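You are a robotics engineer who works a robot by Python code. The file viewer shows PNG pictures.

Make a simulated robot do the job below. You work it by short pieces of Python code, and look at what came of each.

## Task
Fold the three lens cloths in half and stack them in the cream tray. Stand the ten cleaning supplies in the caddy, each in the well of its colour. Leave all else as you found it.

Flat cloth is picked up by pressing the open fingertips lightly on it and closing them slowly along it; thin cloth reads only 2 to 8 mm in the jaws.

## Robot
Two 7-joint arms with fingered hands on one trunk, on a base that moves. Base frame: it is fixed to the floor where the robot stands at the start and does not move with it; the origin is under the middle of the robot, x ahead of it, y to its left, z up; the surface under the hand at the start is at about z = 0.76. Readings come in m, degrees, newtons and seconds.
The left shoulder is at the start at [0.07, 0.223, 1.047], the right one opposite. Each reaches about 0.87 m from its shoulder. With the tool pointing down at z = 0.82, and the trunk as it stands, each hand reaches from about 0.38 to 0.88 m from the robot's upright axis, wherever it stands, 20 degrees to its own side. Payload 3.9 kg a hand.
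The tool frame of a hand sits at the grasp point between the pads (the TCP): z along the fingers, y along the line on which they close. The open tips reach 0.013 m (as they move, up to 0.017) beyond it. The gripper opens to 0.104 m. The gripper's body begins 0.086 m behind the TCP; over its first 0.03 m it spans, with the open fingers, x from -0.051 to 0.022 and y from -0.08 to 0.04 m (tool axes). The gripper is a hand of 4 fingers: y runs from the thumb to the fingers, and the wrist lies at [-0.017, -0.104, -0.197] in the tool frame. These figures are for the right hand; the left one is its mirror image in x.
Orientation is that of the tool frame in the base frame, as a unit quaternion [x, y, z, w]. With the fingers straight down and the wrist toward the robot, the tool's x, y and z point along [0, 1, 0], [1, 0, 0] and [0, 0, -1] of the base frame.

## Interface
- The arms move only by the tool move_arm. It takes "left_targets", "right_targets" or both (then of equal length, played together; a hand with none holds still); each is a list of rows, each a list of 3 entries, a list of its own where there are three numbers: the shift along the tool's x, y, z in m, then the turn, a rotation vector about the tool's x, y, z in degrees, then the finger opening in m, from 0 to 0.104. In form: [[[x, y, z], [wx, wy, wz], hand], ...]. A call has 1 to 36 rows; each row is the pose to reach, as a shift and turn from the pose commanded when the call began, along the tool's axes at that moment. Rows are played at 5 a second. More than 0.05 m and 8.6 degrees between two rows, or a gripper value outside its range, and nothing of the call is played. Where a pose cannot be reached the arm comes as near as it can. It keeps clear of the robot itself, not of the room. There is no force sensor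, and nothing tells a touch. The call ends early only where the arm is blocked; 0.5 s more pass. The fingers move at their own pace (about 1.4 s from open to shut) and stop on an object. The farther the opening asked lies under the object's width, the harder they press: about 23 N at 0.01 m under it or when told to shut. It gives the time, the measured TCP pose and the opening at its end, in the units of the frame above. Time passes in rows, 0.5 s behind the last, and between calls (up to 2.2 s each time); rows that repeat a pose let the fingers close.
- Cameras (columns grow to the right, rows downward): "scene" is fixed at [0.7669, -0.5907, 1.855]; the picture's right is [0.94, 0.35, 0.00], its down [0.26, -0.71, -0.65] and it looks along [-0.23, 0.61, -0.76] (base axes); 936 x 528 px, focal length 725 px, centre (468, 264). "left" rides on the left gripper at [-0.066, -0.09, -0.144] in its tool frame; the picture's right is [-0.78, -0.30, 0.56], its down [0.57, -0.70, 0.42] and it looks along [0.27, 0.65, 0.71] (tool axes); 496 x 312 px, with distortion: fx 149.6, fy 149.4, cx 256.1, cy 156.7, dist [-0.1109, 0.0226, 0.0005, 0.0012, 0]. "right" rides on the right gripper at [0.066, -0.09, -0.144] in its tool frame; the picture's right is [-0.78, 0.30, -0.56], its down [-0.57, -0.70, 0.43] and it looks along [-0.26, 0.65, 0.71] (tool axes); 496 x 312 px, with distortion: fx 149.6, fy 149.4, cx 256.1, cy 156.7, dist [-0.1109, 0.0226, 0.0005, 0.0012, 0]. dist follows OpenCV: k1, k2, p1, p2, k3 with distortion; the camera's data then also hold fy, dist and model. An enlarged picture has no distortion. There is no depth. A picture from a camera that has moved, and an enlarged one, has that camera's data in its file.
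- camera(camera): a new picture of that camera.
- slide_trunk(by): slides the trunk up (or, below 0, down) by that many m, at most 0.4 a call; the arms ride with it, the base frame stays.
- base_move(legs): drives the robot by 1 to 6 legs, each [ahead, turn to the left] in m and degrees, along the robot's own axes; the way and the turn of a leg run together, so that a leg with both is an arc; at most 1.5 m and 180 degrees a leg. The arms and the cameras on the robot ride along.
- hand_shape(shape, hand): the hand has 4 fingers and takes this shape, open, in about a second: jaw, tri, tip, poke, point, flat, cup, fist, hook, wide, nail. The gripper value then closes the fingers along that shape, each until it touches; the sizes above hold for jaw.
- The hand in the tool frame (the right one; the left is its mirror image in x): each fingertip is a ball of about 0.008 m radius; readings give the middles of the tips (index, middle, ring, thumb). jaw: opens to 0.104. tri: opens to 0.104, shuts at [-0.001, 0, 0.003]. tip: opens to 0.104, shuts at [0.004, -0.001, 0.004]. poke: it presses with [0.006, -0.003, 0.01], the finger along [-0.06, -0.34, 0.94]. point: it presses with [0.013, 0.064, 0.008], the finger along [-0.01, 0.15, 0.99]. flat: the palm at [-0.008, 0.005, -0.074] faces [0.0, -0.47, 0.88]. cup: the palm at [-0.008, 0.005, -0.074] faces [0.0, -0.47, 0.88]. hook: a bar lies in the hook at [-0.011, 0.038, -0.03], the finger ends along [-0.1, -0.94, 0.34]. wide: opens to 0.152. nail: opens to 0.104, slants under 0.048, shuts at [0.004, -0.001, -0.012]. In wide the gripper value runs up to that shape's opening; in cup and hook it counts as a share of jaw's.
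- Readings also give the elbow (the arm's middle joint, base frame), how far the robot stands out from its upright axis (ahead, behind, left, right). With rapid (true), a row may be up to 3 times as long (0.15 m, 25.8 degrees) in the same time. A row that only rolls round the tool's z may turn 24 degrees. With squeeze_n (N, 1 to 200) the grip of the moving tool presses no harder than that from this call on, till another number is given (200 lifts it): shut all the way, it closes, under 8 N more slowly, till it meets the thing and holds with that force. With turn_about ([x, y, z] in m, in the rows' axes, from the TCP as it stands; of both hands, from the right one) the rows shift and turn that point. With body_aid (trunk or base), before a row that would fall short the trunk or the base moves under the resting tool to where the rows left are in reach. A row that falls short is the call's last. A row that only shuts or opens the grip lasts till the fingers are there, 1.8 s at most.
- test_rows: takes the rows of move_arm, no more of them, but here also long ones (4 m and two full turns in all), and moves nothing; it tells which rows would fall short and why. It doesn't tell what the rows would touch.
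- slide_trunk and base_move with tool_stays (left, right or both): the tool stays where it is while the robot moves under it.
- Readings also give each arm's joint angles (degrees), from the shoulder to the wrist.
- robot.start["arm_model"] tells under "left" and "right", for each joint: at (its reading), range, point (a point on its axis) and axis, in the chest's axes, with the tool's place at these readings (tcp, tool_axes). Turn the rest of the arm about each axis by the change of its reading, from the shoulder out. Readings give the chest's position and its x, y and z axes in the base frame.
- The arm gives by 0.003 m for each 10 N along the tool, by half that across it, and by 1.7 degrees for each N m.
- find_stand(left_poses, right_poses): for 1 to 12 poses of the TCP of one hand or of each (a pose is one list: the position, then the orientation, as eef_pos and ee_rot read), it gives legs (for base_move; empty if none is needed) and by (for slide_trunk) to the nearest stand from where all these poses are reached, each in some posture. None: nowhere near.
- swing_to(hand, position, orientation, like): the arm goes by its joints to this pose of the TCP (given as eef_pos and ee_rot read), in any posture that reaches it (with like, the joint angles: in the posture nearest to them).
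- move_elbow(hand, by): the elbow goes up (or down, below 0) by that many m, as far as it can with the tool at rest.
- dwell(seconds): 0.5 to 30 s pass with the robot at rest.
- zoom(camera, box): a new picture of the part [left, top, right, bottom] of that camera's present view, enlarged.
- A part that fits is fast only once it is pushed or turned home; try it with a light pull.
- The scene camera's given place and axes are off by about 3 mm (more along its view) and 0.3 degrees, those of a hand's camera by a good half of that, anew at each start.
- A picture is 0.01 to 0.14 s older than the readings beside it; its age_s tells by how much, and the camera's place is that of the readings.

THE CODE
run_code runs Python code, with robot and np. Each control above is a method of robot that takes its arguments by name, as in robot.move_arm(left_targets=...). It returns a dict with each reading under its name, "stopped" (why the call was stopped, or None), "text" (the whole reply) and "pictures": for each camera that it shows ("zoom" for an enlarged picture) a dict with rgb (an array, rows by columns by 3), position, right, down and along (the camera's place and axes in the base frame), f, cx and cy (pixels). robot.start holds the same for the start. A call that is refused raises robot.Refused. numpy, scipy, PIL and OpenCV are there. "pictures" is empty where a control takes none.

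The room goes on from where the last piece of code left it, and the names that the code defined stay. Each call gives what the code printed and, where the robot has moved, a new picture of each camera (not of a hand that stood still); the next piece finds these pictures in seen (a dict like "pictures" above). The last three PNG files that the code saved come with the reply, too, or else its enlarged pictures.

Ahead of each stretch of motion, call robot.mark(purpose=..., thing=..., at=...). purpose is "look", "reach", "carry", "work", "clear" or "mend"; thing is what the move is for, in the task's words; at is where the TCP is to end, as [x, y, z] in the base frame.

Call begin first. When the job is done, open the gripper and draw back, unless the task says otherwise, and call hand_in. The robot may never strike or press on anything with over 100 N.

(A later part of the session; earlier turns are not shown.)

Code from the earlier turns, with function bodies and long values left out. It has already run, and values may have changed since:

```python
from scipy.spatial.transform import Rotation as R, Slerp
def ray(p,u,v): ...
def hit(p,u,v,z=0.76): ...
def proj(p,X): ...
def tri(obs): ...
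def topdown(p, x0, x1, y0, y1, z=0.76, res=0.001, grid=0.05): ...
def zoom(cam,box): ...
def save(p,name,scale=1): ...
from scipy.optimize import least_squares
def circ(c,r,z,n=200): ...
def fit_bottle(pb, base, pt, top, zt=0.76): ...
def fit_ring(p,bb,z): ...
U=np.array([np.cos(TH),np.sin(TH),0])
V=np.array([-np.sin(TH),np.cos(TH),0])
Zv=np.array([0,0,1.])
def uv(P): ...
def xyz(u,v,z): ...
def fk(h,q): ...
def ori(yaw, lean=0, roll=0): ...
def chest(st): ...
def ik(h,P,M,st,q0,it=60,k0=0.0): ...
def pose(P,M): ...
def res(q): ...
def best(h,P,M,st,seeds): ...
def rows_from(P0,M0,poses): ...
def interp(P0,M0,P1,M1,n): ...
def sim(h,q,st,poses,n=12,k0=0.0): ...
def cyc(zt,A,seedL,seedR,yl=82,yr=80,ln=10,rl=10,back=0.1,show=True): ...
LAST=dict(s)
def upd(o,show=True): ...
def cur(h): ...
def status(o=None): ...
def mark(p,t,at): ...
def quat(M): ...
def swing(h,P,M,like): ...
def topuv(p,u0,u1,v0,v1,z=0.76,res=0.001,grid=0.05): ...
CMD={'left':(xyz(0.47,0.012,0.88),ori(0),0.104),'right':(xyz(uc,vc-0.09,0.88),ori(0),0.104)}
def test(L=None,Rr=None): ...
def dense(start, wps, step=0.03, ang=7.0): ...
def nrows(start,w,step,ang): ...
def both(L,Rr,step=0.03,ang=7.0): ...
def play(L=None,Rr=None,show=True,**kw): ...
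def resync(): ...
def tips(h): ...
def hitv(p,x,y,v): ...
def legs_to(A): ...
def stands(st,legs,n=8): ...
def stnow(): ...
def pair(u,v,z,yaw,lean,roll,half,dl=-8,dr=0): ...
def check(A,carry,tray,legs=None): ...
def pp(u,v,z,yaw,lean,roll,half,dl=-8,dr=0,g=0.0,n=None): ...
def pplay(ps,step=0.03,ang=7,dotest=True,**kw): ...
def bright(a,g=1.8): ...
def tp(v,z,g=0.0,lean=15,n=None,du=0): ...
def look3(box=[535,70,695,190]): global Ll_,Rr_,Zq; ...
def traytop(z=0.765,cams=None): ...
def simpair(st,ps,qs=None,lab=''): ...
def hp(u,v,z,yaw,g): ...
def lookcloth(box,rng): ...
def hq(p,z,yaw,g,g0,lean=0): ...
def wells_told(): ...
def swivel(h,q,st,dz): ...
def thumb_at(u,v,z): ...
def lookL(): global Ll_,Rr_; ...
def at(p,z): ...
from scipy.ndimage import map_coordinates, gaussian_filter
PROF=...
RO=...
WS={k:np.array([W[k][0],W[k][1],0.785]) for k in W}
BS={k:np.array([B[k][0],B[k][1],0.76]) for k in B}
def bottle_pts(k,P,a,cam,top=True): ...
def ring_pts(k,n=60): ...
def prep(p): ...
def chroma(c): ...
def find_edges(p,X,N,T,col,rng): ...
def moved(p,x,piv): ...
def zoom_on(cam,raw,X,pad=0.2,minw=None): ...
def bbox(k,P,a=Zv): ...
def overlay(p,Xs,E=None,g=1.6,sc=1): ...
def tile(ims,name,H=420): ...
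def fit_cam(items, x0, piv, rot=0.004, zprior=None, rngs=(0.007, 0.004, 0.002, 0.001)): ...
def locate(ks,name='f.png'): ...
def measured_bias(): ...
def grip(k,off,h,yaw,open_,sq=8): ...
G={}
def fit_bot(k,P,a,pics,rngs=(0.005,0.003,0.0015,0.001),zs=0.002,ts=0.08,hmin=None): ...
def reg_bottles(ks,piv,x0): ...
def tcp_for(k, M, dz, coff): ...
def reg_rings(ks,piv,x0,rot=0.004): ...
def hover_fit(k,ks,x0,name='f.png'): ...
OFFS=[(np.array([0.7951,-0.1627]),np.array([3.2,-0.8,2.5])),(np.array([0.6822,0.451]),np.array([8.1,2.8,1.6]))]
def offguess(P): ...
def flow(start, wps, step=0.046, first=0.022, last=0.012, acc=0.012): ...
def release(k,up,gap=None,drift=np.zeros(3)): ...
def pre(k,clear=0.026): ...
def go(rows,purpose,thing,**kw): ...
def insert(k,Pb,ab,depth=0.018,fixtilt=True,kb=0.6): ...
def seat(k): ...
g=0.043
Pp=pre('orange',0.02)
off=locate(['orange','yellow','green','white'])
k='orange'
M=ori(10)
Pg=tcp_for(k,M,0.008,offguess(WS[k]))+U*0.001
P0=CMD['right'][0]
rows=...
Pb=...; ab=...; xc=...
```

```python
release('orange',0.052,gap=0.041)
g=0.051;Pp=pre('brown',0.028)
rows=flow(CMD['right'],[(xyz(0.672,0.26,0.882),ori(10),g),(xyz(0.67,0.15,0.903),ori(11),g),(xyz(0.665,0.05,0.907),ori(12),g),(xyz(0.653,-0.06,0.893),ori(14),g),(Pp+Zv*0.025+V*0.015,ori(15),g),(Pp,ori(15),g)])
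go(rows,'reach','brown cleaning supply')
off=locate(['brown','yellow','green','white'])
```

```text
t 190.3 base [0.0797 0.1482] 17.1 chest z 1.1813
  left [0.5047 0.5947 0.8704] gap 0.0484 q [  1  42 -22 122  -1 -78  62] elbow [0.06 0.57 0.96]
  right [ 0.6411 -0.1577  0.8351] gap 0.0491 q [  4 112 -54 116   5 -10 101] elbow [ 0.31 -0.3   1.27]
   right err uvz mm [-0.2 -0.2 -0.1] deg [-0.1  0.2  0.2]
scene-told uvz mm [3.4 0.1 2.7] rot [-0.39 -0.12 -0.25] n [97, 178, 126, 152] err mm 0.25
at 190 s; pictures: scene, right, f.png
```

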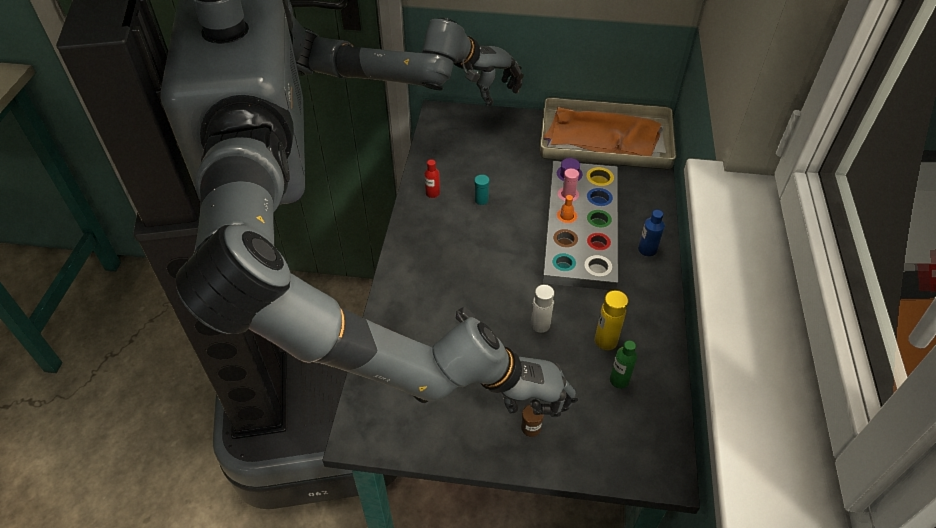

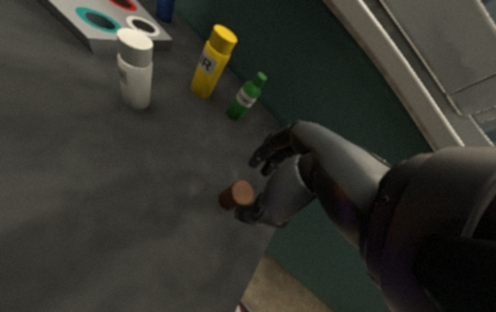

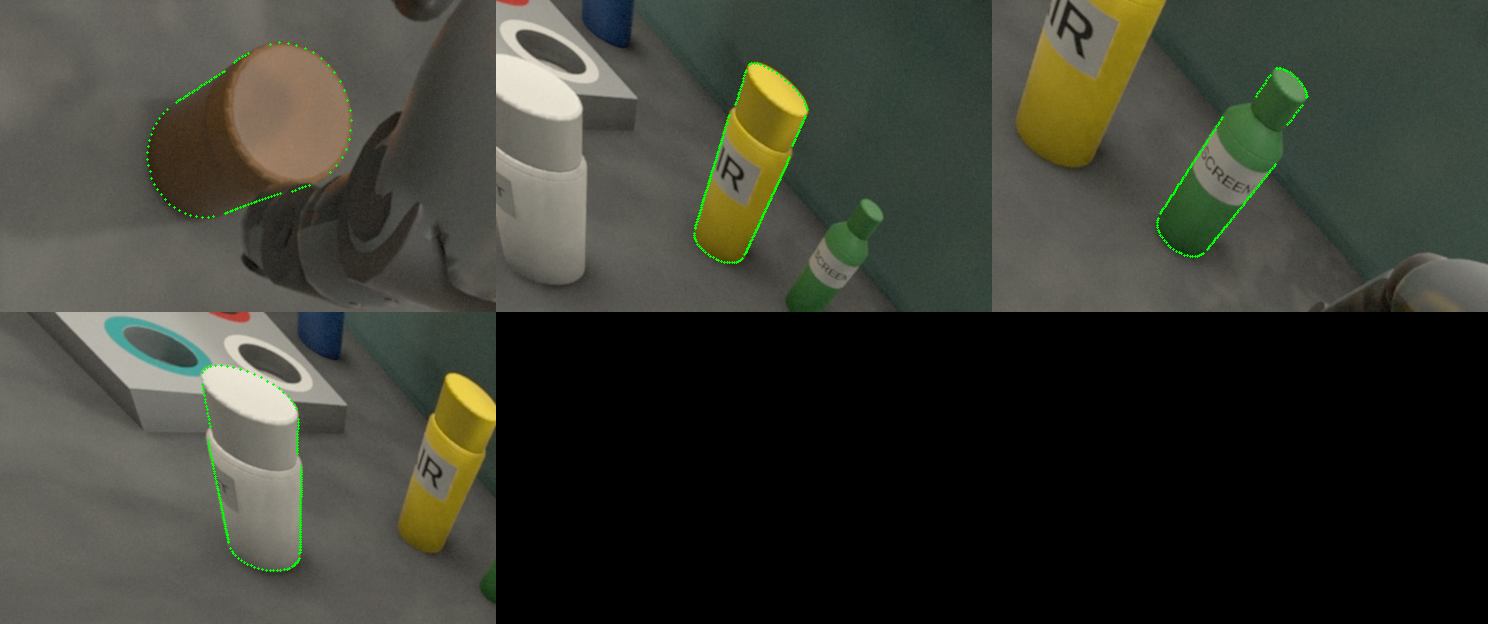

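```python
k='brown';OFFS.append((uv(BS[k])[:2],uv(off)*1000))
grip(k,off,0.037,15,0.051)
assert 0.018<LAST['right_finger_gap']<0.036
M=ori(10);Pg=tcp_for(k,M,0.008,offguess(WS[k]))+U*0.001;P0=CMD['right'][0]
rows=flow(CMD['right'],[(P0+Zv*0.04+V*0.005+U*0.003,ori(15),0),(xyz(0.672,-0.08,0.89),ori(13),0),(xyz(0.69,0.045,0.917),ori(11),0),(xyz(0.684,0.16,0.89),M,0),(Pg-V*0.02+Zv*0.022,M,0),(Pg,M,0)],first=0.015,last=0.008)
go(rows,'carry',k+' cleaning supply')
Pb,ab,xc=hover_fit(k,['brown','teal','yellow','blue','orange','green'],np.r_[offguess(WS[k]),np.radians([-0.2,-0.2,-0.55])])
```

```text
t 192.6 base [0.0797 0.1482] 17.1 chest z 1.1813
  left [0.5046 0.5948 0.8704] gap 0.0484 q [  1  42 -22 122  -1 -78  62] elbow [0.06 0.57 0.96]
  right [ 0.6409 -0.1568  0.7945] gap 0.0242 q [  3 104 -54 112   2 -12  98] elbow [ 0.31 -0.31  1.23]
   right err uvz mm [-0.6  0.2  0.1] deg [-0.2  0.1  0.2]
[[0.0075, 0.0188, 0.0054], [-0.0107, 0.0203, 0.0043], [-0.0304, -0.0077, -0.0566], [-0.0002, -0.0231, 0.003]]
t 195.9 base [0.0797 0.1482] 17.1 chest z 1.1791
  left [0.5046 0.5948 0.8702] gap 0.0484 q [  1  42 -22 122  -1 -79  62] elbow [0.06 0.57 0.96]
  right [0.6752 0.2581 0.8286] gap 0.0242 q [ 47  40 -66 102  22 -76  80] elbow [ 0.47 -0.11  1.04]
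   right err uvz mm [-0.5  0.6 -0. ] deg [ 0.3 -0.1 -0.3]
reg [6.5 1.7 1.2] [-0.15 -0.39 -0.52] [27, 24, 48, 47, 50, 54] 0.12
foot - expected mm [ 0.1 -2.6  0.8] foot - well [ 0.1 -2.1  8.4] tilt uv deg [1.2 2.3] [40, 52] 0.14
at 196 s; pictures: scene, right, f.png
```

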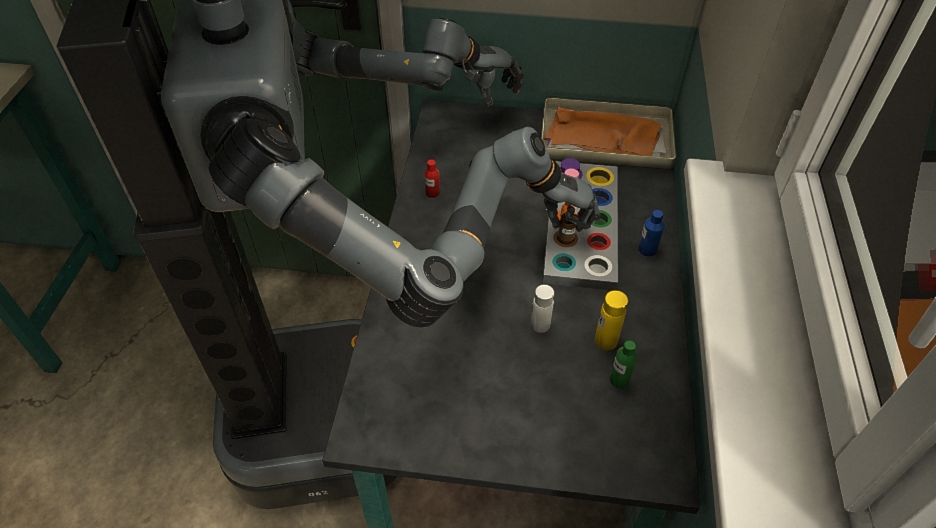

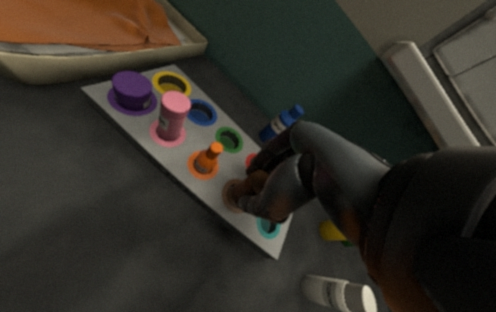

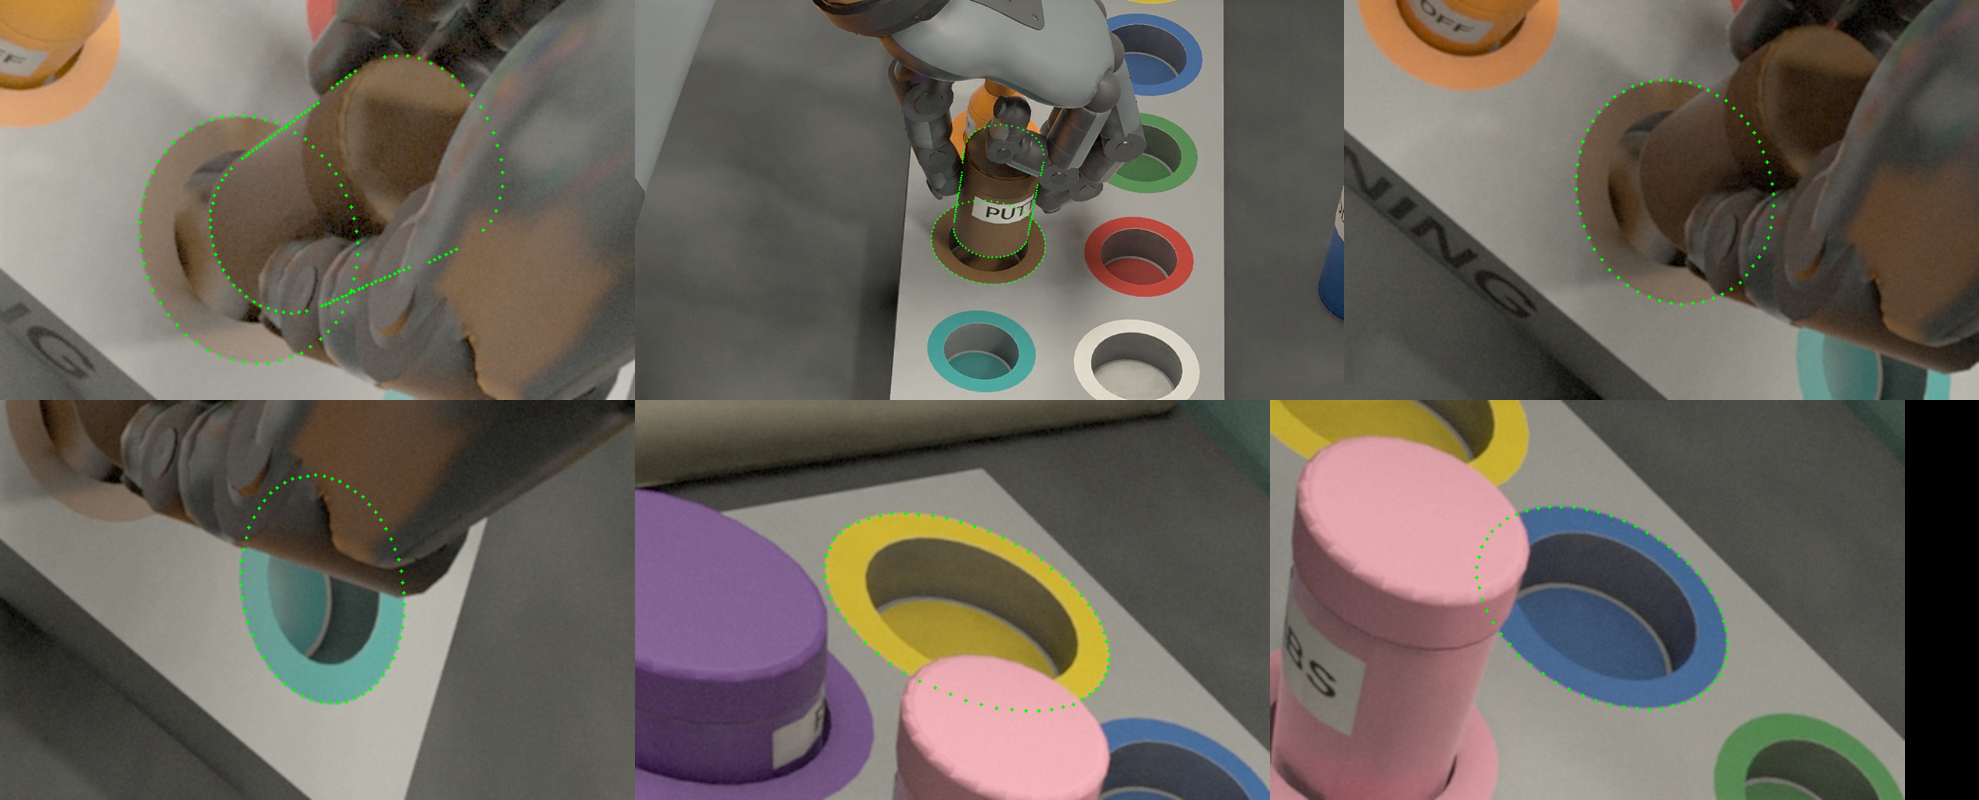

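```python
OFFS.append((uv(WS[k])[:2],uv(xc[:3])*1000))
insert(k,Pb,ab,fixtilt=True,kb=0.0)
```

```text
t 197.3 base [0.0797 0.1482] 17.1 chest z 1.1792
  left [0.5046 0.595  0.8703] gap 0.0484 q [  1  42 -22 122  -1 -79  62] elbow [0.06 0.57 0.96]
  right [0.6742 0.2588 0.8026] gap 0.0242 q [ 44  40 -67 100  17 -71  83] elbow [ 0.46 -0.11  1.03]
   right err uvz mm [-0.6  0.5  0.2] deg [ 0.  -0.1  0.1]
[[0.0076, 0.0185, 0.0038], [-0.0107, 0.0203, 0.0043], [-0.0306, -0.0053, -0.063], [-0.0005, -0.0229, 0.0031]]
at 197 s; pictures: scene, right, a.png
```

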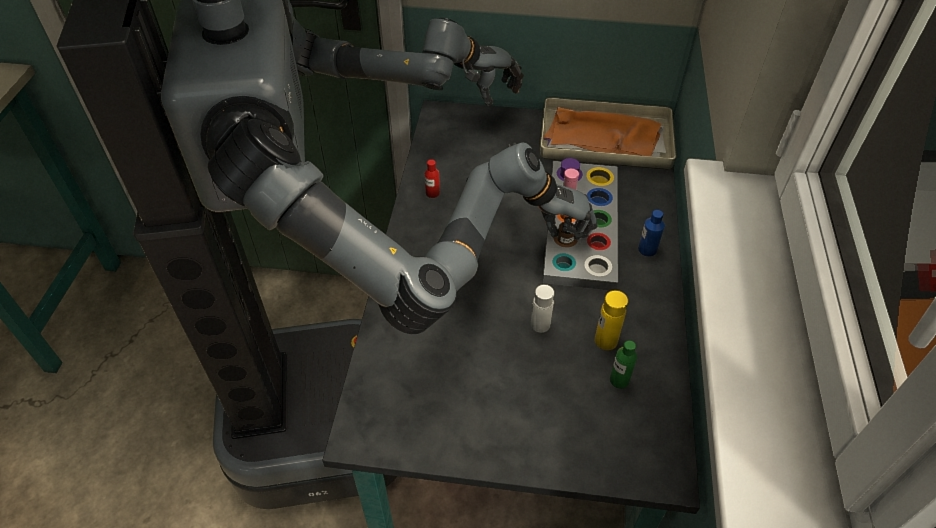

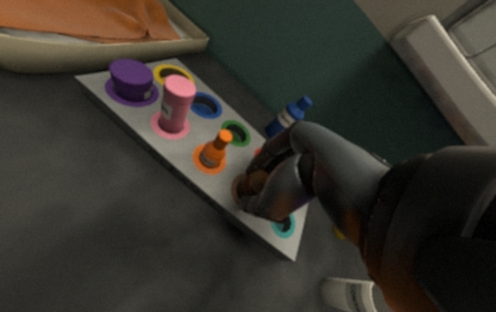

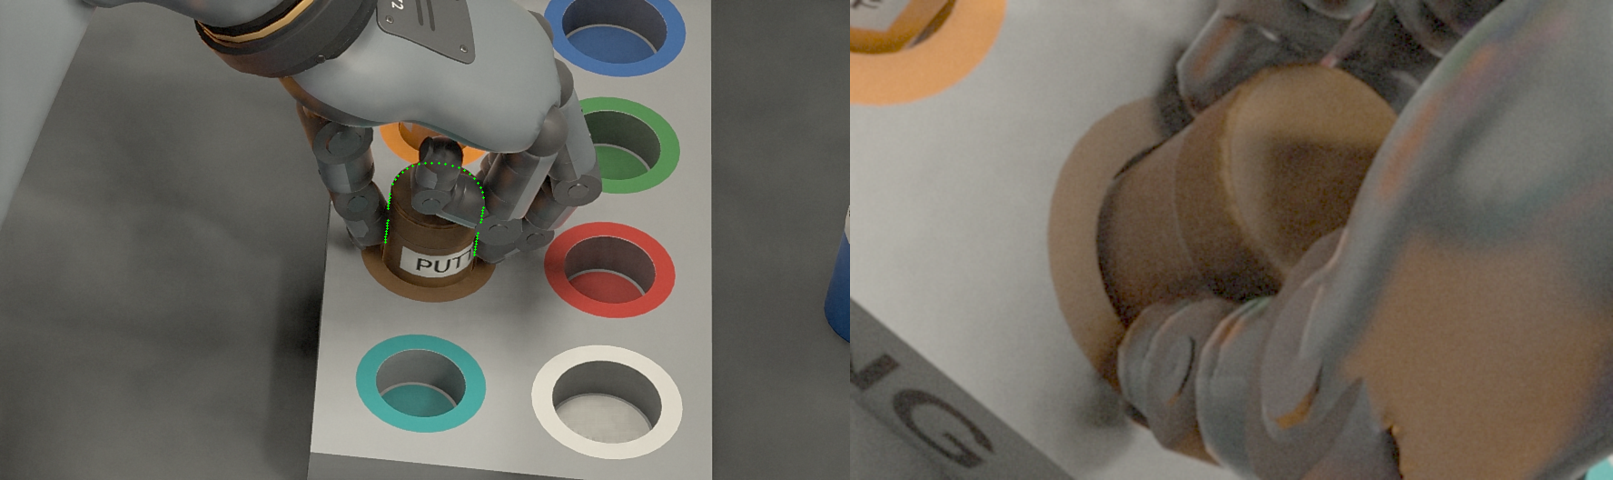

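```python
g=0.047;Pp=pre('teal',0.026);Pc,Mc,_=CMD['right'];st=(Pc+Zv*0.038,Mc,g)
for yw in (35,45,55):
    rows=flow(st,[(xyz(0.645,0.268,0.858),ori(10+(yw-10)*0.15),g),(xyz(0.57,0.315,0.866),ori(10+(yw-10)*0.55),g),(Pp+Zv*0.012+U*0.015-V*0.01,ori(yw-4),g),(Pp,ori(yw),g)],step=0.036)
    o=robot.test_rows(right_targets=rows_from(Pc,Mc,[st]+rows+[(Pp-Zv*0.04,ori(yw),g)]));print(yw,len(rows),o['text'][:500]);print({k_:v for k_,v in o.items() if k_ not in ('text','pictures')})
    q,w,E=sim('right',np.array(LAST['right_joint angles'],float),stnow(),[(r[0],r[1]) for r in rows]+[(Pp-Zv*0.04,ori(yw))],n=2);print(q.round(),w,uv(E[-1]).round(2))
```

```text
35 8 every row is in reach
right fingertips at the last pose, as now bent (base frame): [[0.406, 0.486, 0.802], [0.421, 0.475, 0.802], [0.418, 0.443, 0.87], [0.385, 0.45, 0.803]]
{'stopped': None, 'every row is in reach': '', 'right fingertips at the last pose, as now bent (base frame)': [[0.406, 0.486, 0.802], [0.421, 0.475, 0.802], [0.418, 0.443, 0.87], [0.385, 0.45, 0.803]]}
[ 47.  28. -80. 111.  13. -77.  79.] 0.0001279758065718704 [ 0.43 -0.15  1.01]
45 8 every row is in reach
right fingertips at the last pose, as now bent (base frame): [[0.402, 0.487, 0.802], [0.419, 0.479, 0.802], [0.422, 0.447, 0.87], [0.388, 0.448, 0.803]]
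{'stopped': None, 'every row is in reach': '', 'right fingertips at the last pose, as now bent (base frame)': [[0.402, 0.487, 0.802], [0.419, 0.479, 0.802], [0.422, 0.447, 0.87], [0.388, 0.448, 0.803]]}
[ 47.  31. -80. 112.  16. -70.  69.] 0.00013221852921563667 [ 0.43 -0.17  1.01]
55 8 every row is in reach
right fingertips at the last pose, as now bent (base frame): [[0.399, 0.488, 0.802], [0.417, 0.482, 0.802], [0.425, 0.451, 0.87], [0.391, 0.446, 0.803]]
{'stopped': None, 'every row is in reach': '', 'right fingertips at the last pose, as now bent (base frame)': [[0.399, 0.488, 0.802], [0.417, 0.482, 0.802], [0.425, 0.451, 0.87], [0.391, 0.446, 0.803]]}
[ 47.  33. -79. 112.  20. -63.  59.] 0.00014470586852381379 [ 0.43 -0.18  1.02]
at 197 s; pictures: scene
```

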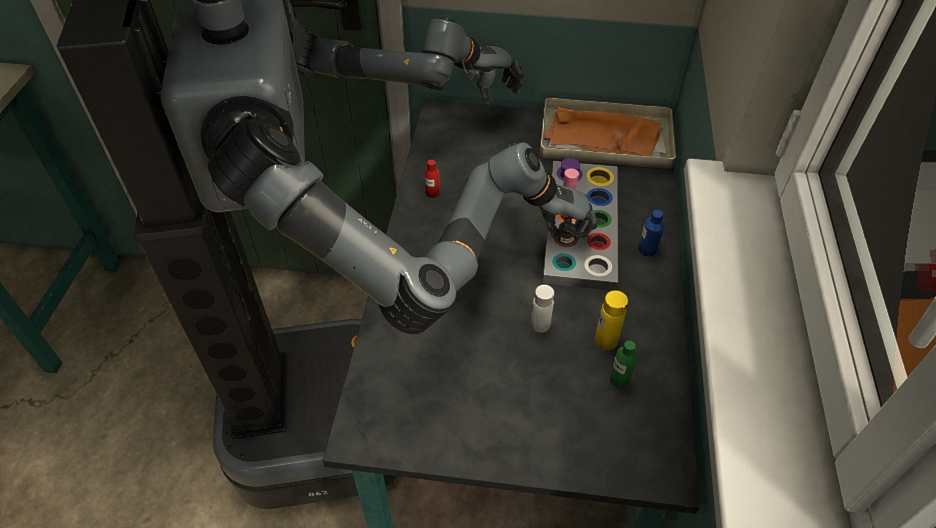

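```python
release('brown',0.038,gap=0.047)
yw=45
rows=flow(CMD['right'],[(xyz(0.645,0.268,0.858),ori(10+(yw-10)*0.15),g),(xyz(0.57,0.315,0.866),ori(10+(yw-10)*0.55),g),(Pp+Zv*0.012+U*0.015-V*0.01,ori(yw-4),g),(Pp,ori(yw),g)],step=0.036)
go(rows,'reach','teal cleaning supply')
off=locate(['teal','red'])
```

```text
t 201.6 base [0.0797 0.1482] 17.1 chest z 1.1798
  left [0.5046 0.5949 0.8703] gap 0.0484 q [  1  42 -22 122  -1 -79  62] elbow [0.06 0.57 0.96]
  right [0.4917 0.3674 0.8462] gap 0.0464 q [ 50  32 -77 116  20 -74  69] elbow [ 0.47 -0.07  1.03]
   right err uvz mm [-1.2  0.4  0.6] deg [-0.1  0.1 -0. ]
scene-told uvz mm [8.3 3.  1.6] rot [ 0.03 -0.53 -0.52] n [51, 72] err mm 0.05
at 202 s; pictures: scene, right, f.png
```

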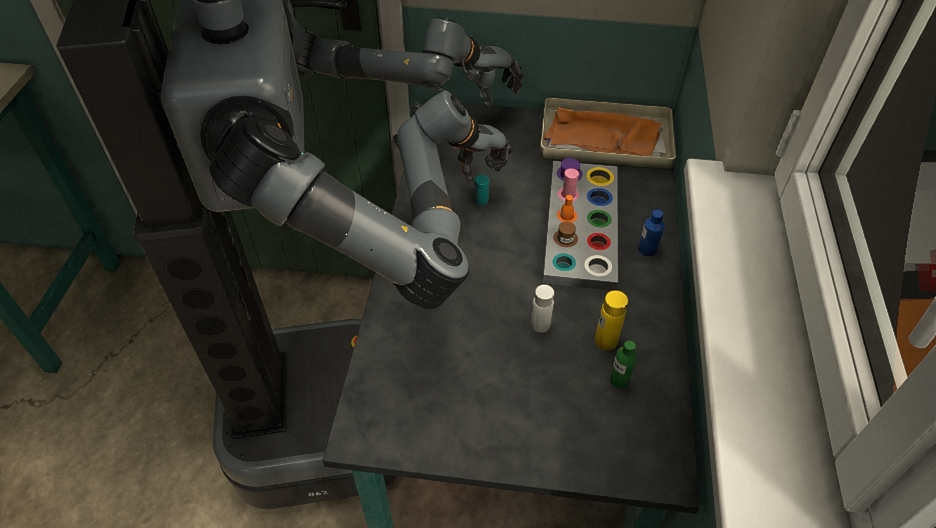

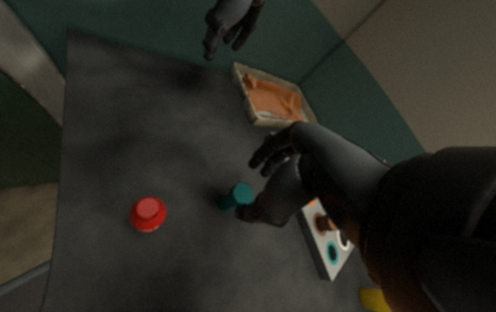

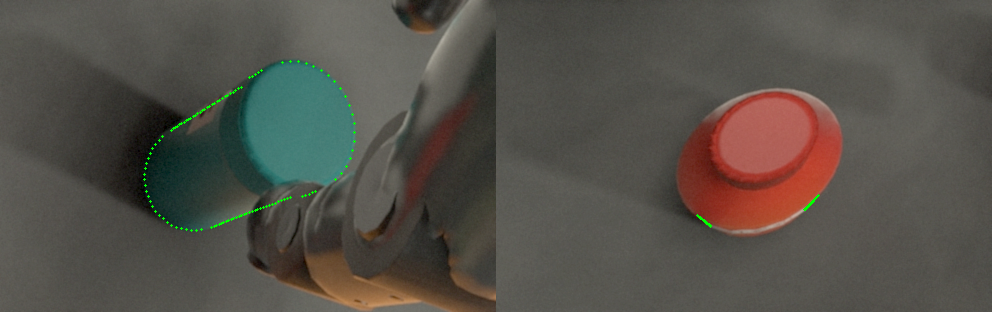

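```python
k='teal';OFFS.append((uv(BS[k])[:2],uv(off)*1000))
grip(k,off,0.046,45,0.047)
assert 0.014<LAST['right_finger_gap']<0.034
M=ori(12);Pg=tcp_for(k,M,0.008,offguess(WS[k]))+U*0.0005+V*0.0003;P0=CMD['right'][0]
rows=flow(CMD['right'],[(P0+Zv*0.03+U*0.006-V*0.006,ori(43),0),(xyz(0.57,0.28,0.868),ori(29),0),(Pg-U*0.028+V*0.012+Zv*0.02,ori(15),0),(Pg,M,0)],first=0.015,last=0.008,step=0.04)
go(rows,'carry',k+' cleaning supply')
Pb,ab,xc=hover_fit(k,['teal','brown','red','green','yellow','blue','orange'],np.r_[offguess(WS[k]),np.radians([-0.2,-0.3,-0.55])])
```

```text
t 204.3 base [0.0797 0.1482] 17.1 chest z 1.1797
  left [0.5046 0.5949 0.8703] gap 0.0484 q [  1  42 -22 122  -1 -79  62] elbow [0.06 0.57 0.96]
  right [0.4908 0.3652 0.8042] gap 0.0215 q [ 46  31 -80 112  15 -70  69] elbow [ 0.46 -0.07  1.01]
   right err uvz mm [-0.9 -0.   0.4] deg [-0.1  0.1 -0. ]
[[0.0076, 0.0176, 0.004], [-0.0114, 0.0172, 0.0039], [-0.0303, -0.0063, -0.0605], [-0.0006, -0.0217, 0.003]]
t 206.7 base [0.0797 0.1482] 17.1 chest z 1.1798
  left [0.5047 0.5949 0.8702] gap 0.0484 q [  1  42 -22 122  -1 -79  62] elbow [0.06 0.57 0.96]
  right [0.6751 0.1925 0.8378] gap 0.0215 q [ 41  52 -63 111  24 -72  77] elbow [ 0.45 -0.17  1.06]
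   right err uvz mm [-0.6 -0.4  0.5] deg [ 0.1 -0.3 -0.2]
reg [5.9 1.6 1.2] [-0.13 -0.34 -0.61] [15, 44, 60, 60, 43, 60, 47] 0.11
foot - expected mm [-1.6 -3.2  1.5] foot - well [-2.2 -3.5  9.7] tilt uv deg [2.6 3.2] [20, 60] 0.21
at 207 s; pictures: scene, right, f.png
```

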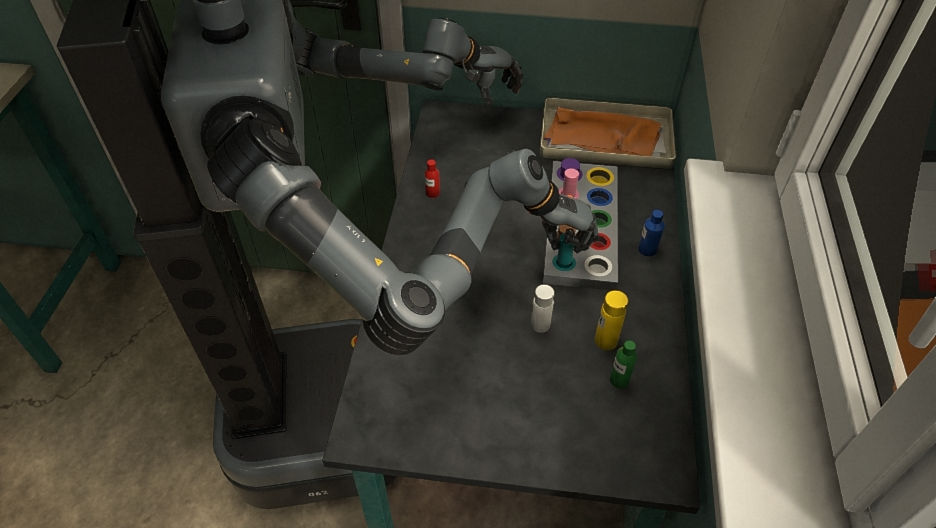

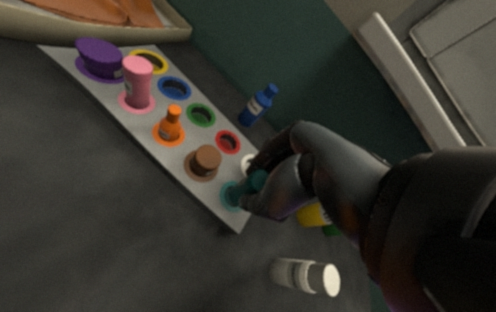

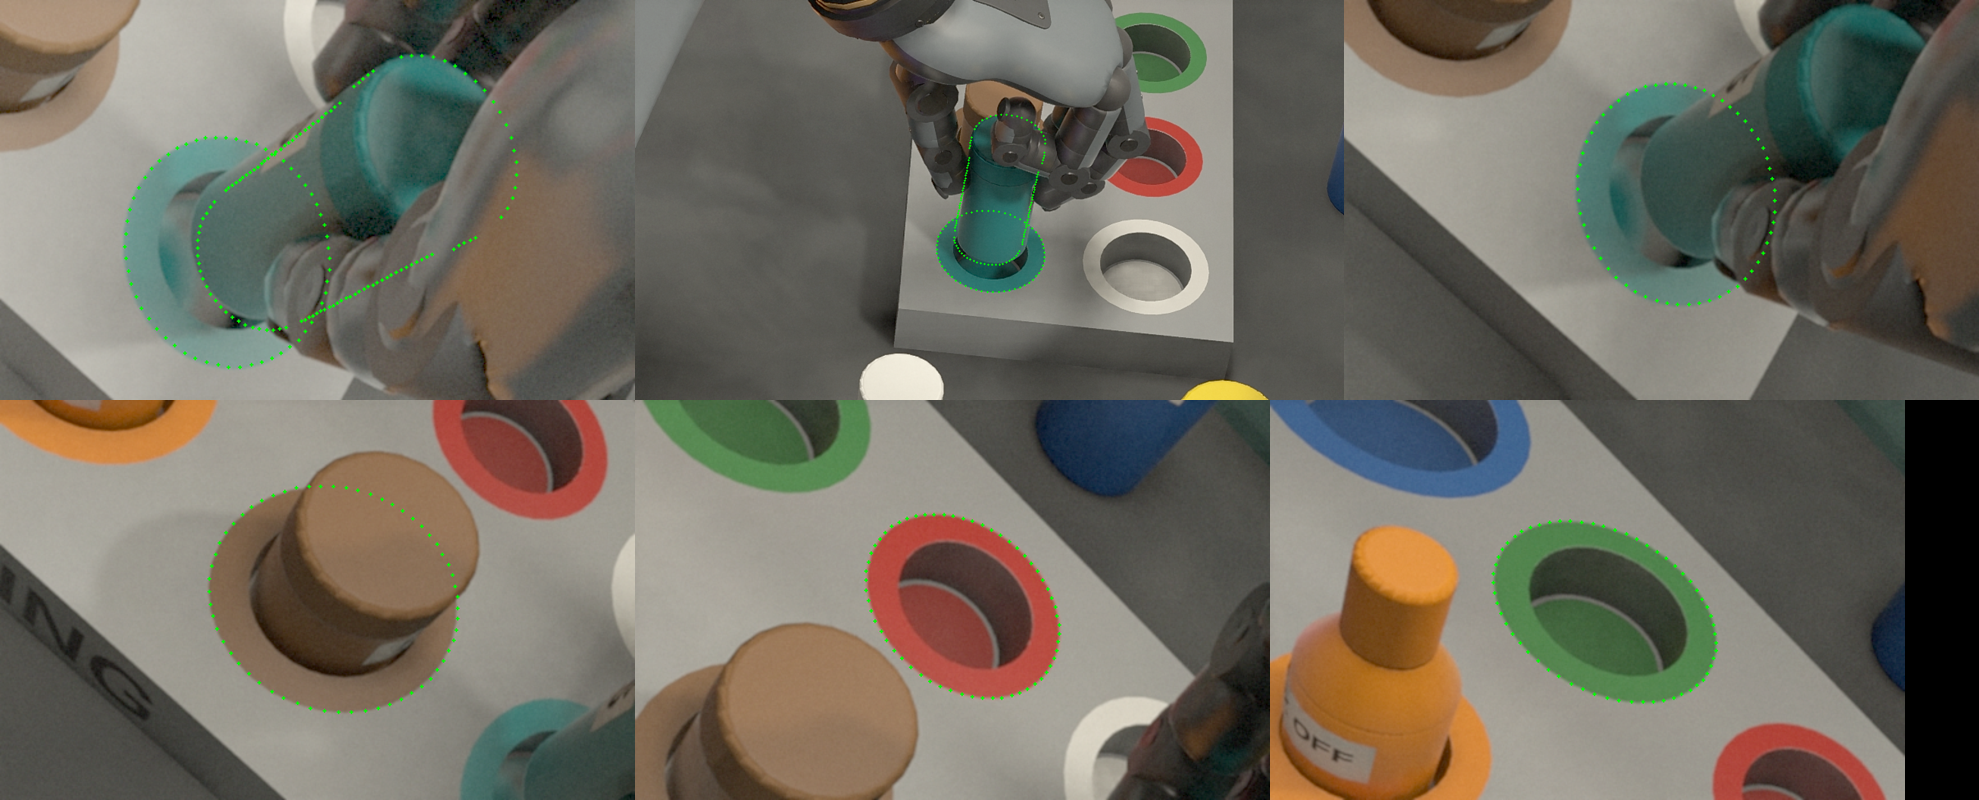

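```python
def find_edges2(p,X,N,T,rng):
    g=prep(p);x=proj(p,X);t=proj(p,X+1e-4*T)-x;t/=np.linalg.norm(t,axis=1,keepdims=True);n=np.stack([t[:,1],-t[:,0]],1)
    mpp=((X-p['position'])@p['along'])/p['f'];Rp=max(3,int(rng/np.median(np.abs(mpp))))
    sidx=np.arange(-Rp-3,Rp+4);I=0
    for dt in (-4,-2,0,2,4):
        Q=x[:,None]+sidx[None,:,None]*n[:,None]+dt*t[:,None]
        I=I+np.stack([map_coordinates(g[...,c],[Q[...,1]-0.5,Q[...,0]-0.5],order=1,mode='nearest') for c in range(3)],-1)/5
    Gd=np.linalg.norm(I[:,4:]-I[:,:-4],axis=-1);ss=sidx[2:-2]
    j=np.clip((Gd*np.exp(-0.5*(ss/(0.8*Rp))**2)).argmax(1),1,len(ss)-2);i=np.arange(len(X))
    y0,y1,y2=Gd[i,j-1],Gd[i,j],Gd[i,j+1];o_=np.clip(0.5*(y0-y2)/np.minimum(y0-2*y1+y2,-1e-9),-0.5,0.5)
    tg=x+(ss[j]+o_)[:,None]*n;ok=(y1>0.02)&(y1>=y0)&(y1>=y2)
    return X[ok],tg[ok],n[ok],mpp[ok]
def vis_hand(X,zh):
    # drop outline points hidden by the thumb / fingers (given in the hand camera's raw axes)
    P1,M1=cur('right');th=tips('right')[3]+xc[:3];c=zh['position'];ok=np.ones(len(X),bool)
    segs=[(th,th+M1@np.array([0,-0.012,-0.025]),0.0105),(th+M1@np.array([0,-0.012,-0.025]),th+M1@np.array([0,-0.02,-0.07]),0.015)]
    D=X-c;D/=np.linalg.norm(D,axis=1,keepdims=True)
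    for A,B,r in segs:
        for s in np.linspace(0,1,8):
            q=A+(B-A)*s-c;ok&=np.linalg.norm(np.cross(D,q),axis=1)>r
    return ok
def fit_bot2(k,P,a,zh,zs,rngs=(0.002,0.0012,0.0008),zs_=0.002,ts=0.08):
    P0=P.copy();a0=a.copy();hmax=G['h']-0.008
    for rng in rngs:
        D=[]
        for p in (zh,zs):
            X,N,T=bottle_pts(k,P,a,p['position']);h=(X-P)@a
            if p is zh: m=vis_hand(X,zh)&((h<hmax)|(h>PROF[k][4]-0.001))
            else: m=h<hmax
            D.append((p,)+find_edges2(p,X[m],N[m],T[m],rng))
        def res(y):
            Rm=R.from_rotvec([y[3],y[4],0]).as_matrix()
            r=[((proj(p,(X-P)@Rm.T+P+y[:3])-tg)*n).sum(1)*m/0.0003 for p,X,tg,n,m in D if len(X)]
            return np.concatenate(r+[(P+y[:3]-P0)/np.array([0.01,0.01,zs_])*1.5,(Rm@a-a0)[:2]/ts*1.5])
        o=least_squares(res,np.zeros(5),loss='cauchy',f_scale=max(1,rng/0.001),x_scale=[.001,.001,.001,.02,.02]);y=o.x
        P=P+y[:3];a=R.from_rotvec([y[3],y[4],0]).apply(a)
    r=o.fun[:-5];return P,a,[len(d[1]) for d in D],np.median(np.abs(r))*0.3,(np.abs(r)<1).sum()
def refit(k,Pb,ab,name='f.png'):
    P1,M1=cur('right');x=xc;piv=WS[k]-x[:3];Pf=P1+M1@G['b']+x[:3];a=M1@G['a']
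    raw=robot.camera(camera='right')['pictures']['right']
    zh=moved(zoom_on('right',raw,np.vstack([bbox(k,Pf-x[:3],a),circ(WS[k]-x[:3],RO[k],WS[k][2]-x[2],12)]),pad=0.05),x,piv)
    sc=robot.camera(camera='scene')['pictures']['scene'];zs=zoom_on('scene',sc,np.vstack([bbox(k,Pf,a),circ(WS[k],RO[k],WS[k][2],12)]),pad=0.1)
    out=[]
    for P_,a_ in ((Pb,ab),(Pf,a),((Pb+Pf)/2,(ab+a)/np.linalg.norm(ab+a))):
        r=fit_bot2(k,P_,a_,zh,zs);out.append(r);print('foot - well',(uv(r[0]-WS[k])*1000).round(1),'tilt',np.degrees(uv(r[1])[:2]).round(1),r[2],round(r[3],2),r[4])
    P,a2=max(out,key=lambda r:r[4])[:2]
    tile([overlay(p,[bottle_pts(k,P,a2,p['position'])[0],ring_pts(k)[0]],g=2.2 if p is zh else 1.6) for p in (zh,zs)],name,560)
    return P,a2
Pb2,ab2=refit(k,Pb,ab)
```

```text
foot - well [-0.8 -1.3  8.8] tilt [1.8 0.5] [29, 36] 0.09 56
foot - well [-0.4 -1.3  8.5] tilt [0.9 1.8] [29, 34] 0.08 53
foot - well [-0.6 -1.3  8.7] tilt [1.5 1. ] [29, 46] 0.08 62
at 207 s; pictures: f.png
```

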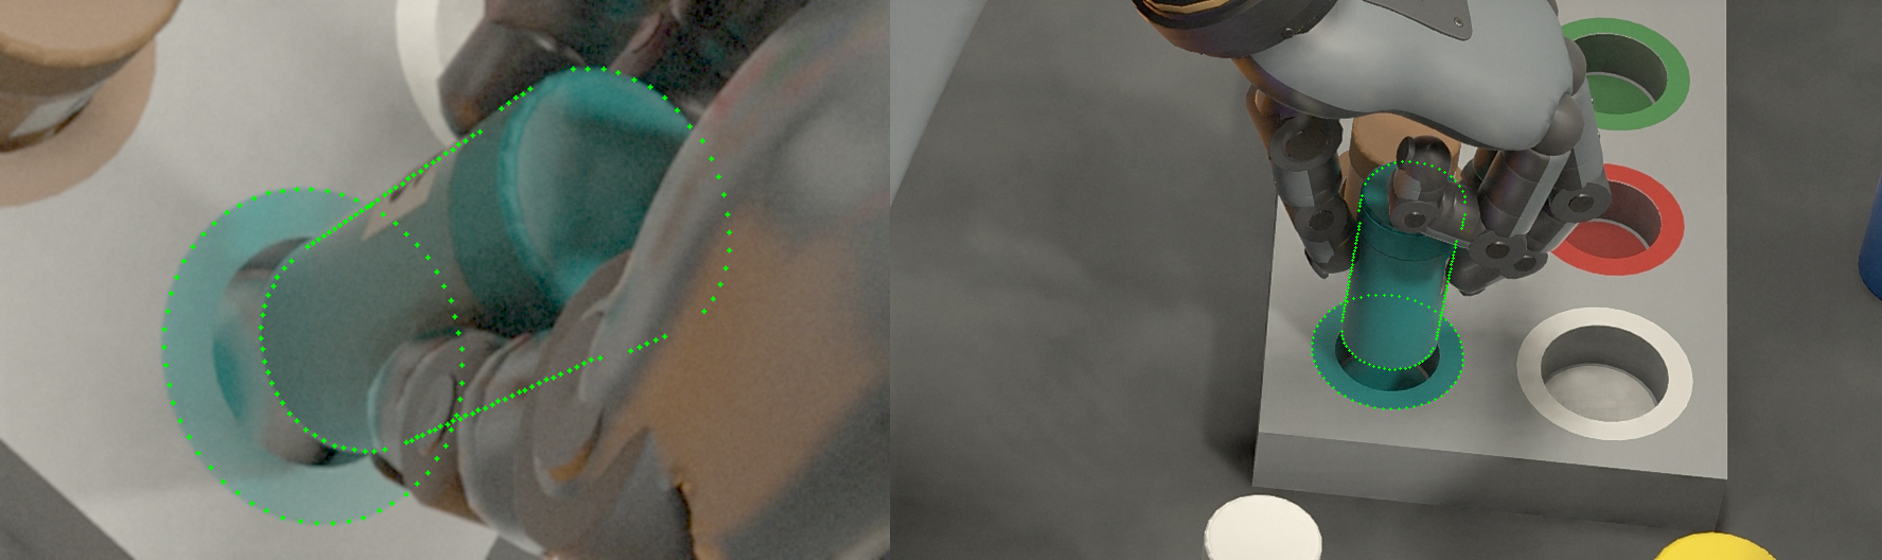

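```python
OFFS.append((uv(WS[k])[:2],uv(xc[:3])*1000))
insert(k,Pb2,ab2,fixtilt=True,kb=0.0)
```

```text
t 208.1 base [0.0797 0.1482] 17.1 chest z 1.1798
  left [0.5045 0.5948 0.8705] gap 0.0484 q [  1  42 -22 122  -1 -79  62] elbow [0.06 0.57 0.96]
  right [0.6749 0.1941 0.811 ] gap 0.0215 q [ 39  51 -64 109  18 -68  79] elbow [ 0.44 -0.17  1.04]
   right err uvz mm [-0.3  0.7  0.4] deg [ 0.   0.  -0.1]
[[0.0076, 0.0176, 0.004], [-0.0114, 0.0172, 0.0039], [-0.0305, -0.0051, -0.0628], [-0.0006, -0.0217, 0.003]]
at 208 s; pictures: scene, right, a.png
```

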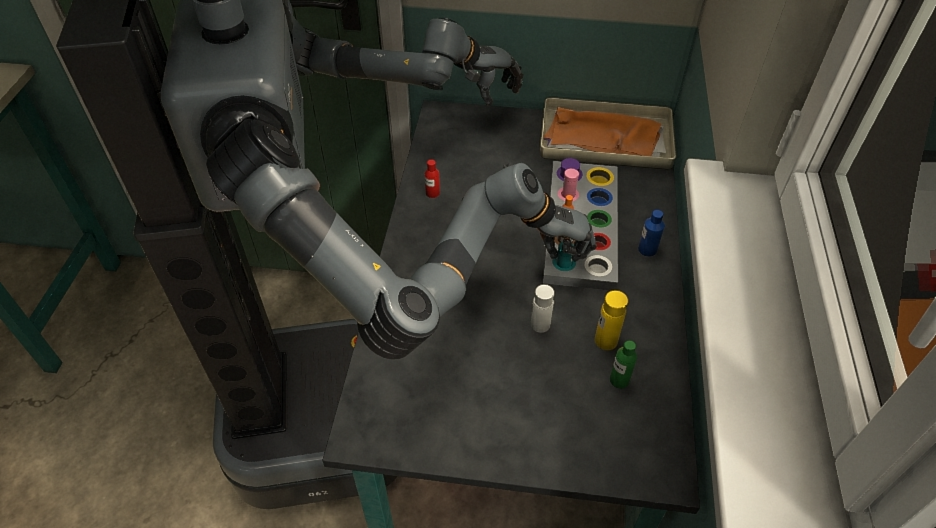

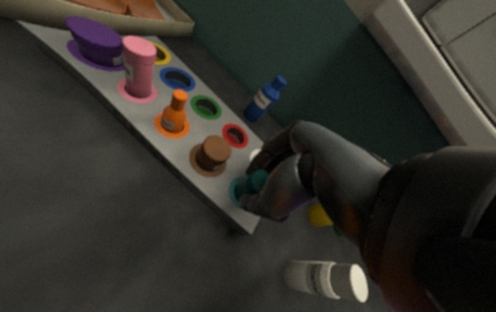

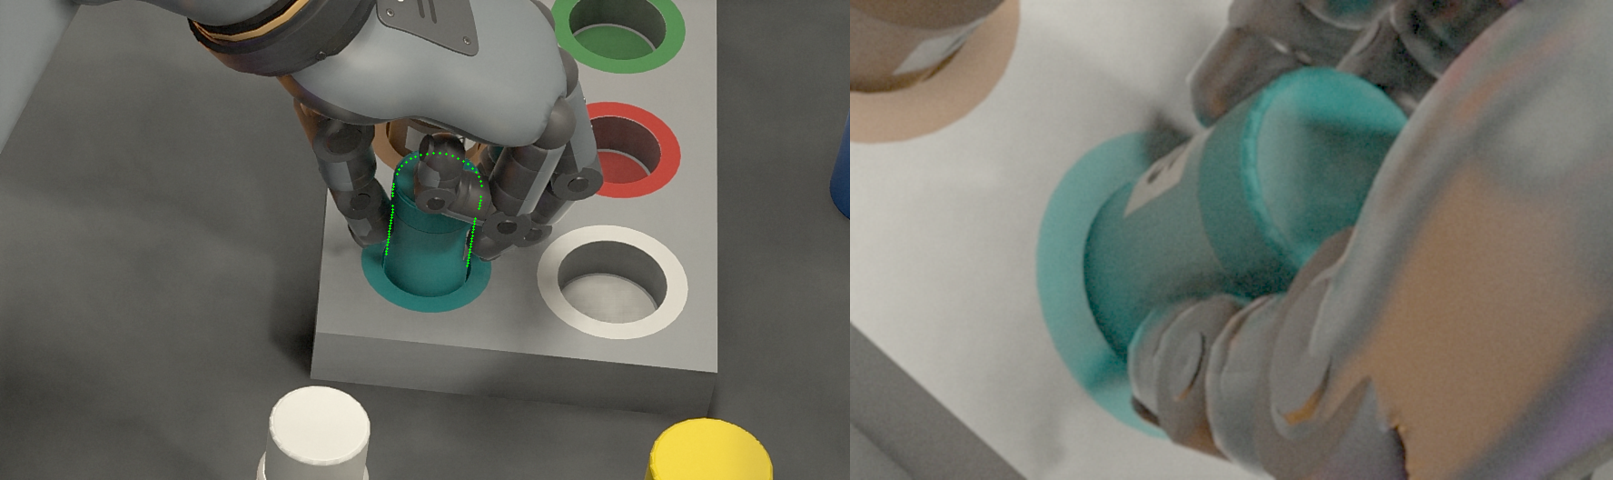

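```python
release('teal',0.04,gap=0.044)
g=0.060;Pp=pre('yellow',0.026)
rows=flow(CMD['right'],[(xyz(0.693,0.165,0.888),ori(11),g),(xyz(0.73,0.10,0.918),ori(9),g),(Pp+Zv*0.009+V*0.012-U*0.006,ori(8),g),(Pp,ori(8),g)],step=0.036)
go(rows,'reach','yellow cleaning supply')
off=locate(['yellow','white','blue'])
```

```text
t 212.5 base [0.0797 0.1482] 17.1 chest z 1.1795
  left [0.5046 0.5948 0.8704] gap 0.0484 q [  1  42 -22 122  -1 -79  62] elbow [0.06 0.57 0.96]
  right [0.7625 0.0345 0.9083] gap 0.0581 q [ 38  74 -49 110  44 -61  62] elbow [ 0.42 -0.25  1.13]
   right err uvz mm [-0.2 -0.4  0.2] deg [ 0.1 -0.1  0.1]
scene-told uvz mm [ 4.9 -0.5  2.1] rot [-0.15 -0.24 -0.58] n [159, 162, 136] err mm 0.17
at 212 s; pictures: scene, right, f.png
```

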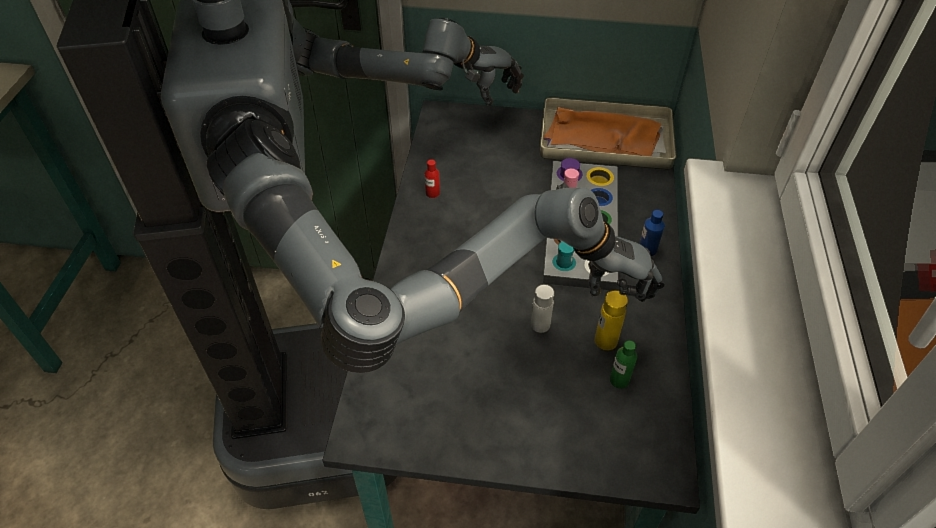

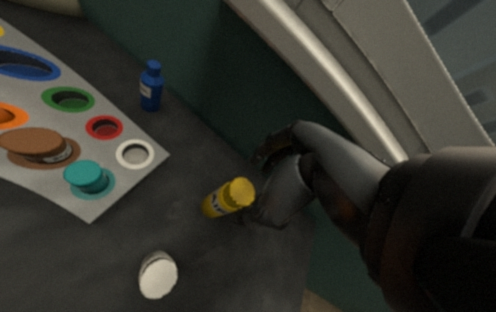

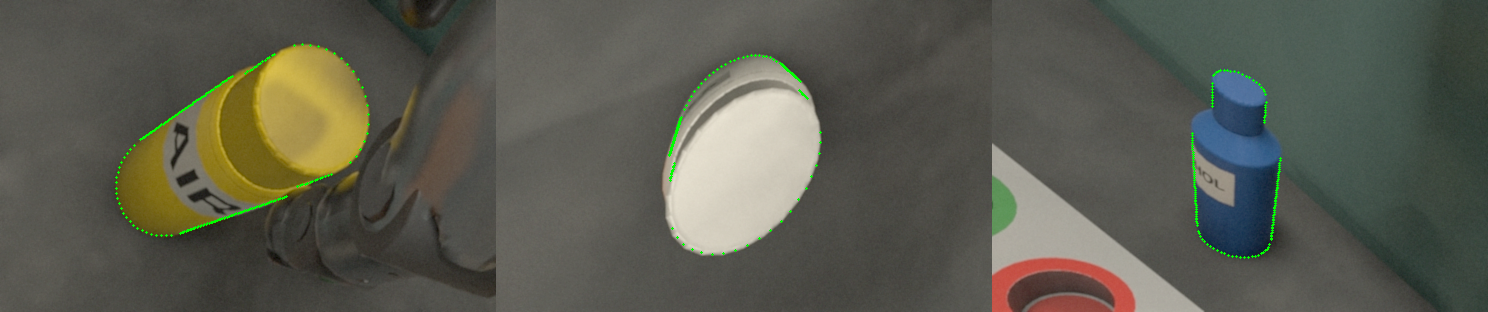

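```python
k='yellow';OFFS.append((uv(BS[k])[:2],uv(off)*1000))
grip(k,off,0.092,8,0.060,sq=10)
assert 0.026<LAST['right_finger_gap']<0.044
M=ori(18);Pg=tcp_for(k,M,0.008,offguess(WS[k]))+U*0.0007+V*0.0007;P0=CMD['right'][0]
rows=flow(CMD['right'],[(P0+Zv*0.03+V*0.012-U*0.002,ori(8),0),(xyz(0.752,0.13,0.905),ori(10),0),(xyz(0.745,0.3,0.908),ori(15),0),(Pg-V*0.035+Zv*0.014,M,0),(Pg,M,0)],first=0.015,last=0.008)
go(rows,'carry',k+' cleaning supply')
Pb,ab,xc=hover_fit(k,['yellow','purple','blue','pink','orange','brown'],np.r_[offguess(WS[k]),np.radians([-0.2,-0.3,-0.55])],'e.png')
Pb2,ab2=refit(k,Pb,ab)
```

```text
t 214.9 base [0.0797 0.1482] 17.1 chest z 1.1789
  left [0.5046 0.5949 0.8703] gap 0.0484 q [  1  42 -22 122  -1 -79  62] elbow [0.06 0.57 0.96]
  right [0.7618 0.037  0.85  ] gap 0.0339 q [ 35  69 -53 106  37 -56  65] elbow [ 0.42 -0.24  1.1 ]
   right err uvz mm [-0.6  0.1  0.3] deg [ 0.1 -0.1  0.1]
[[0.0094, 0.0239, 0.0043], [-0.0113, 0.0251, 0.0039], [-0.0294, -0.0075, -0.056], [-0.0003, -0.0271, 0.0035]]
t 217.9 base [0.0797 0.1482] 17.1 chest z 1.1808
  left [0.5047 0.5951 0.8703] gap 0.0484 q [  1  42 -22 122  -1 -78  62] elbow [0.06 0.57 0.96]
  right [0.7396 0.45   0.8842] gap 0.0335 q [ 73   6 -68  49  37 -64  64] elbow [0.47 0.1  1.1 ]
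   right err uvz mm [-1.   0.1  0.7] deg [ 0.2 -0.1 -0.1]
reg [8.1 1.8 2.5] [-0.02 -0.92 -0.44] [43, 18, 20, 49, 41, 23] 0.1
foot - expected mm [ 0.   1.3 -1.3] foot - well [0.3 1.4 8.3] tilt uv deg [-0.  -1.3] [69, 140] 0.18
foot - well [0.3 1.2 8.2] tilt [-0.1 -1.1] [83, 99] 0.1 138
foot - well [0.4 1.2 8.4] tilt [-0.1 -1.1] [73, 99] 0.08 142
foot - well [0.3 1.2 8.3] tilt [-0.1 -1.1] [83, 99] 0.09 137
at 218 s; pictures: scene, right, e.png, f.png
```

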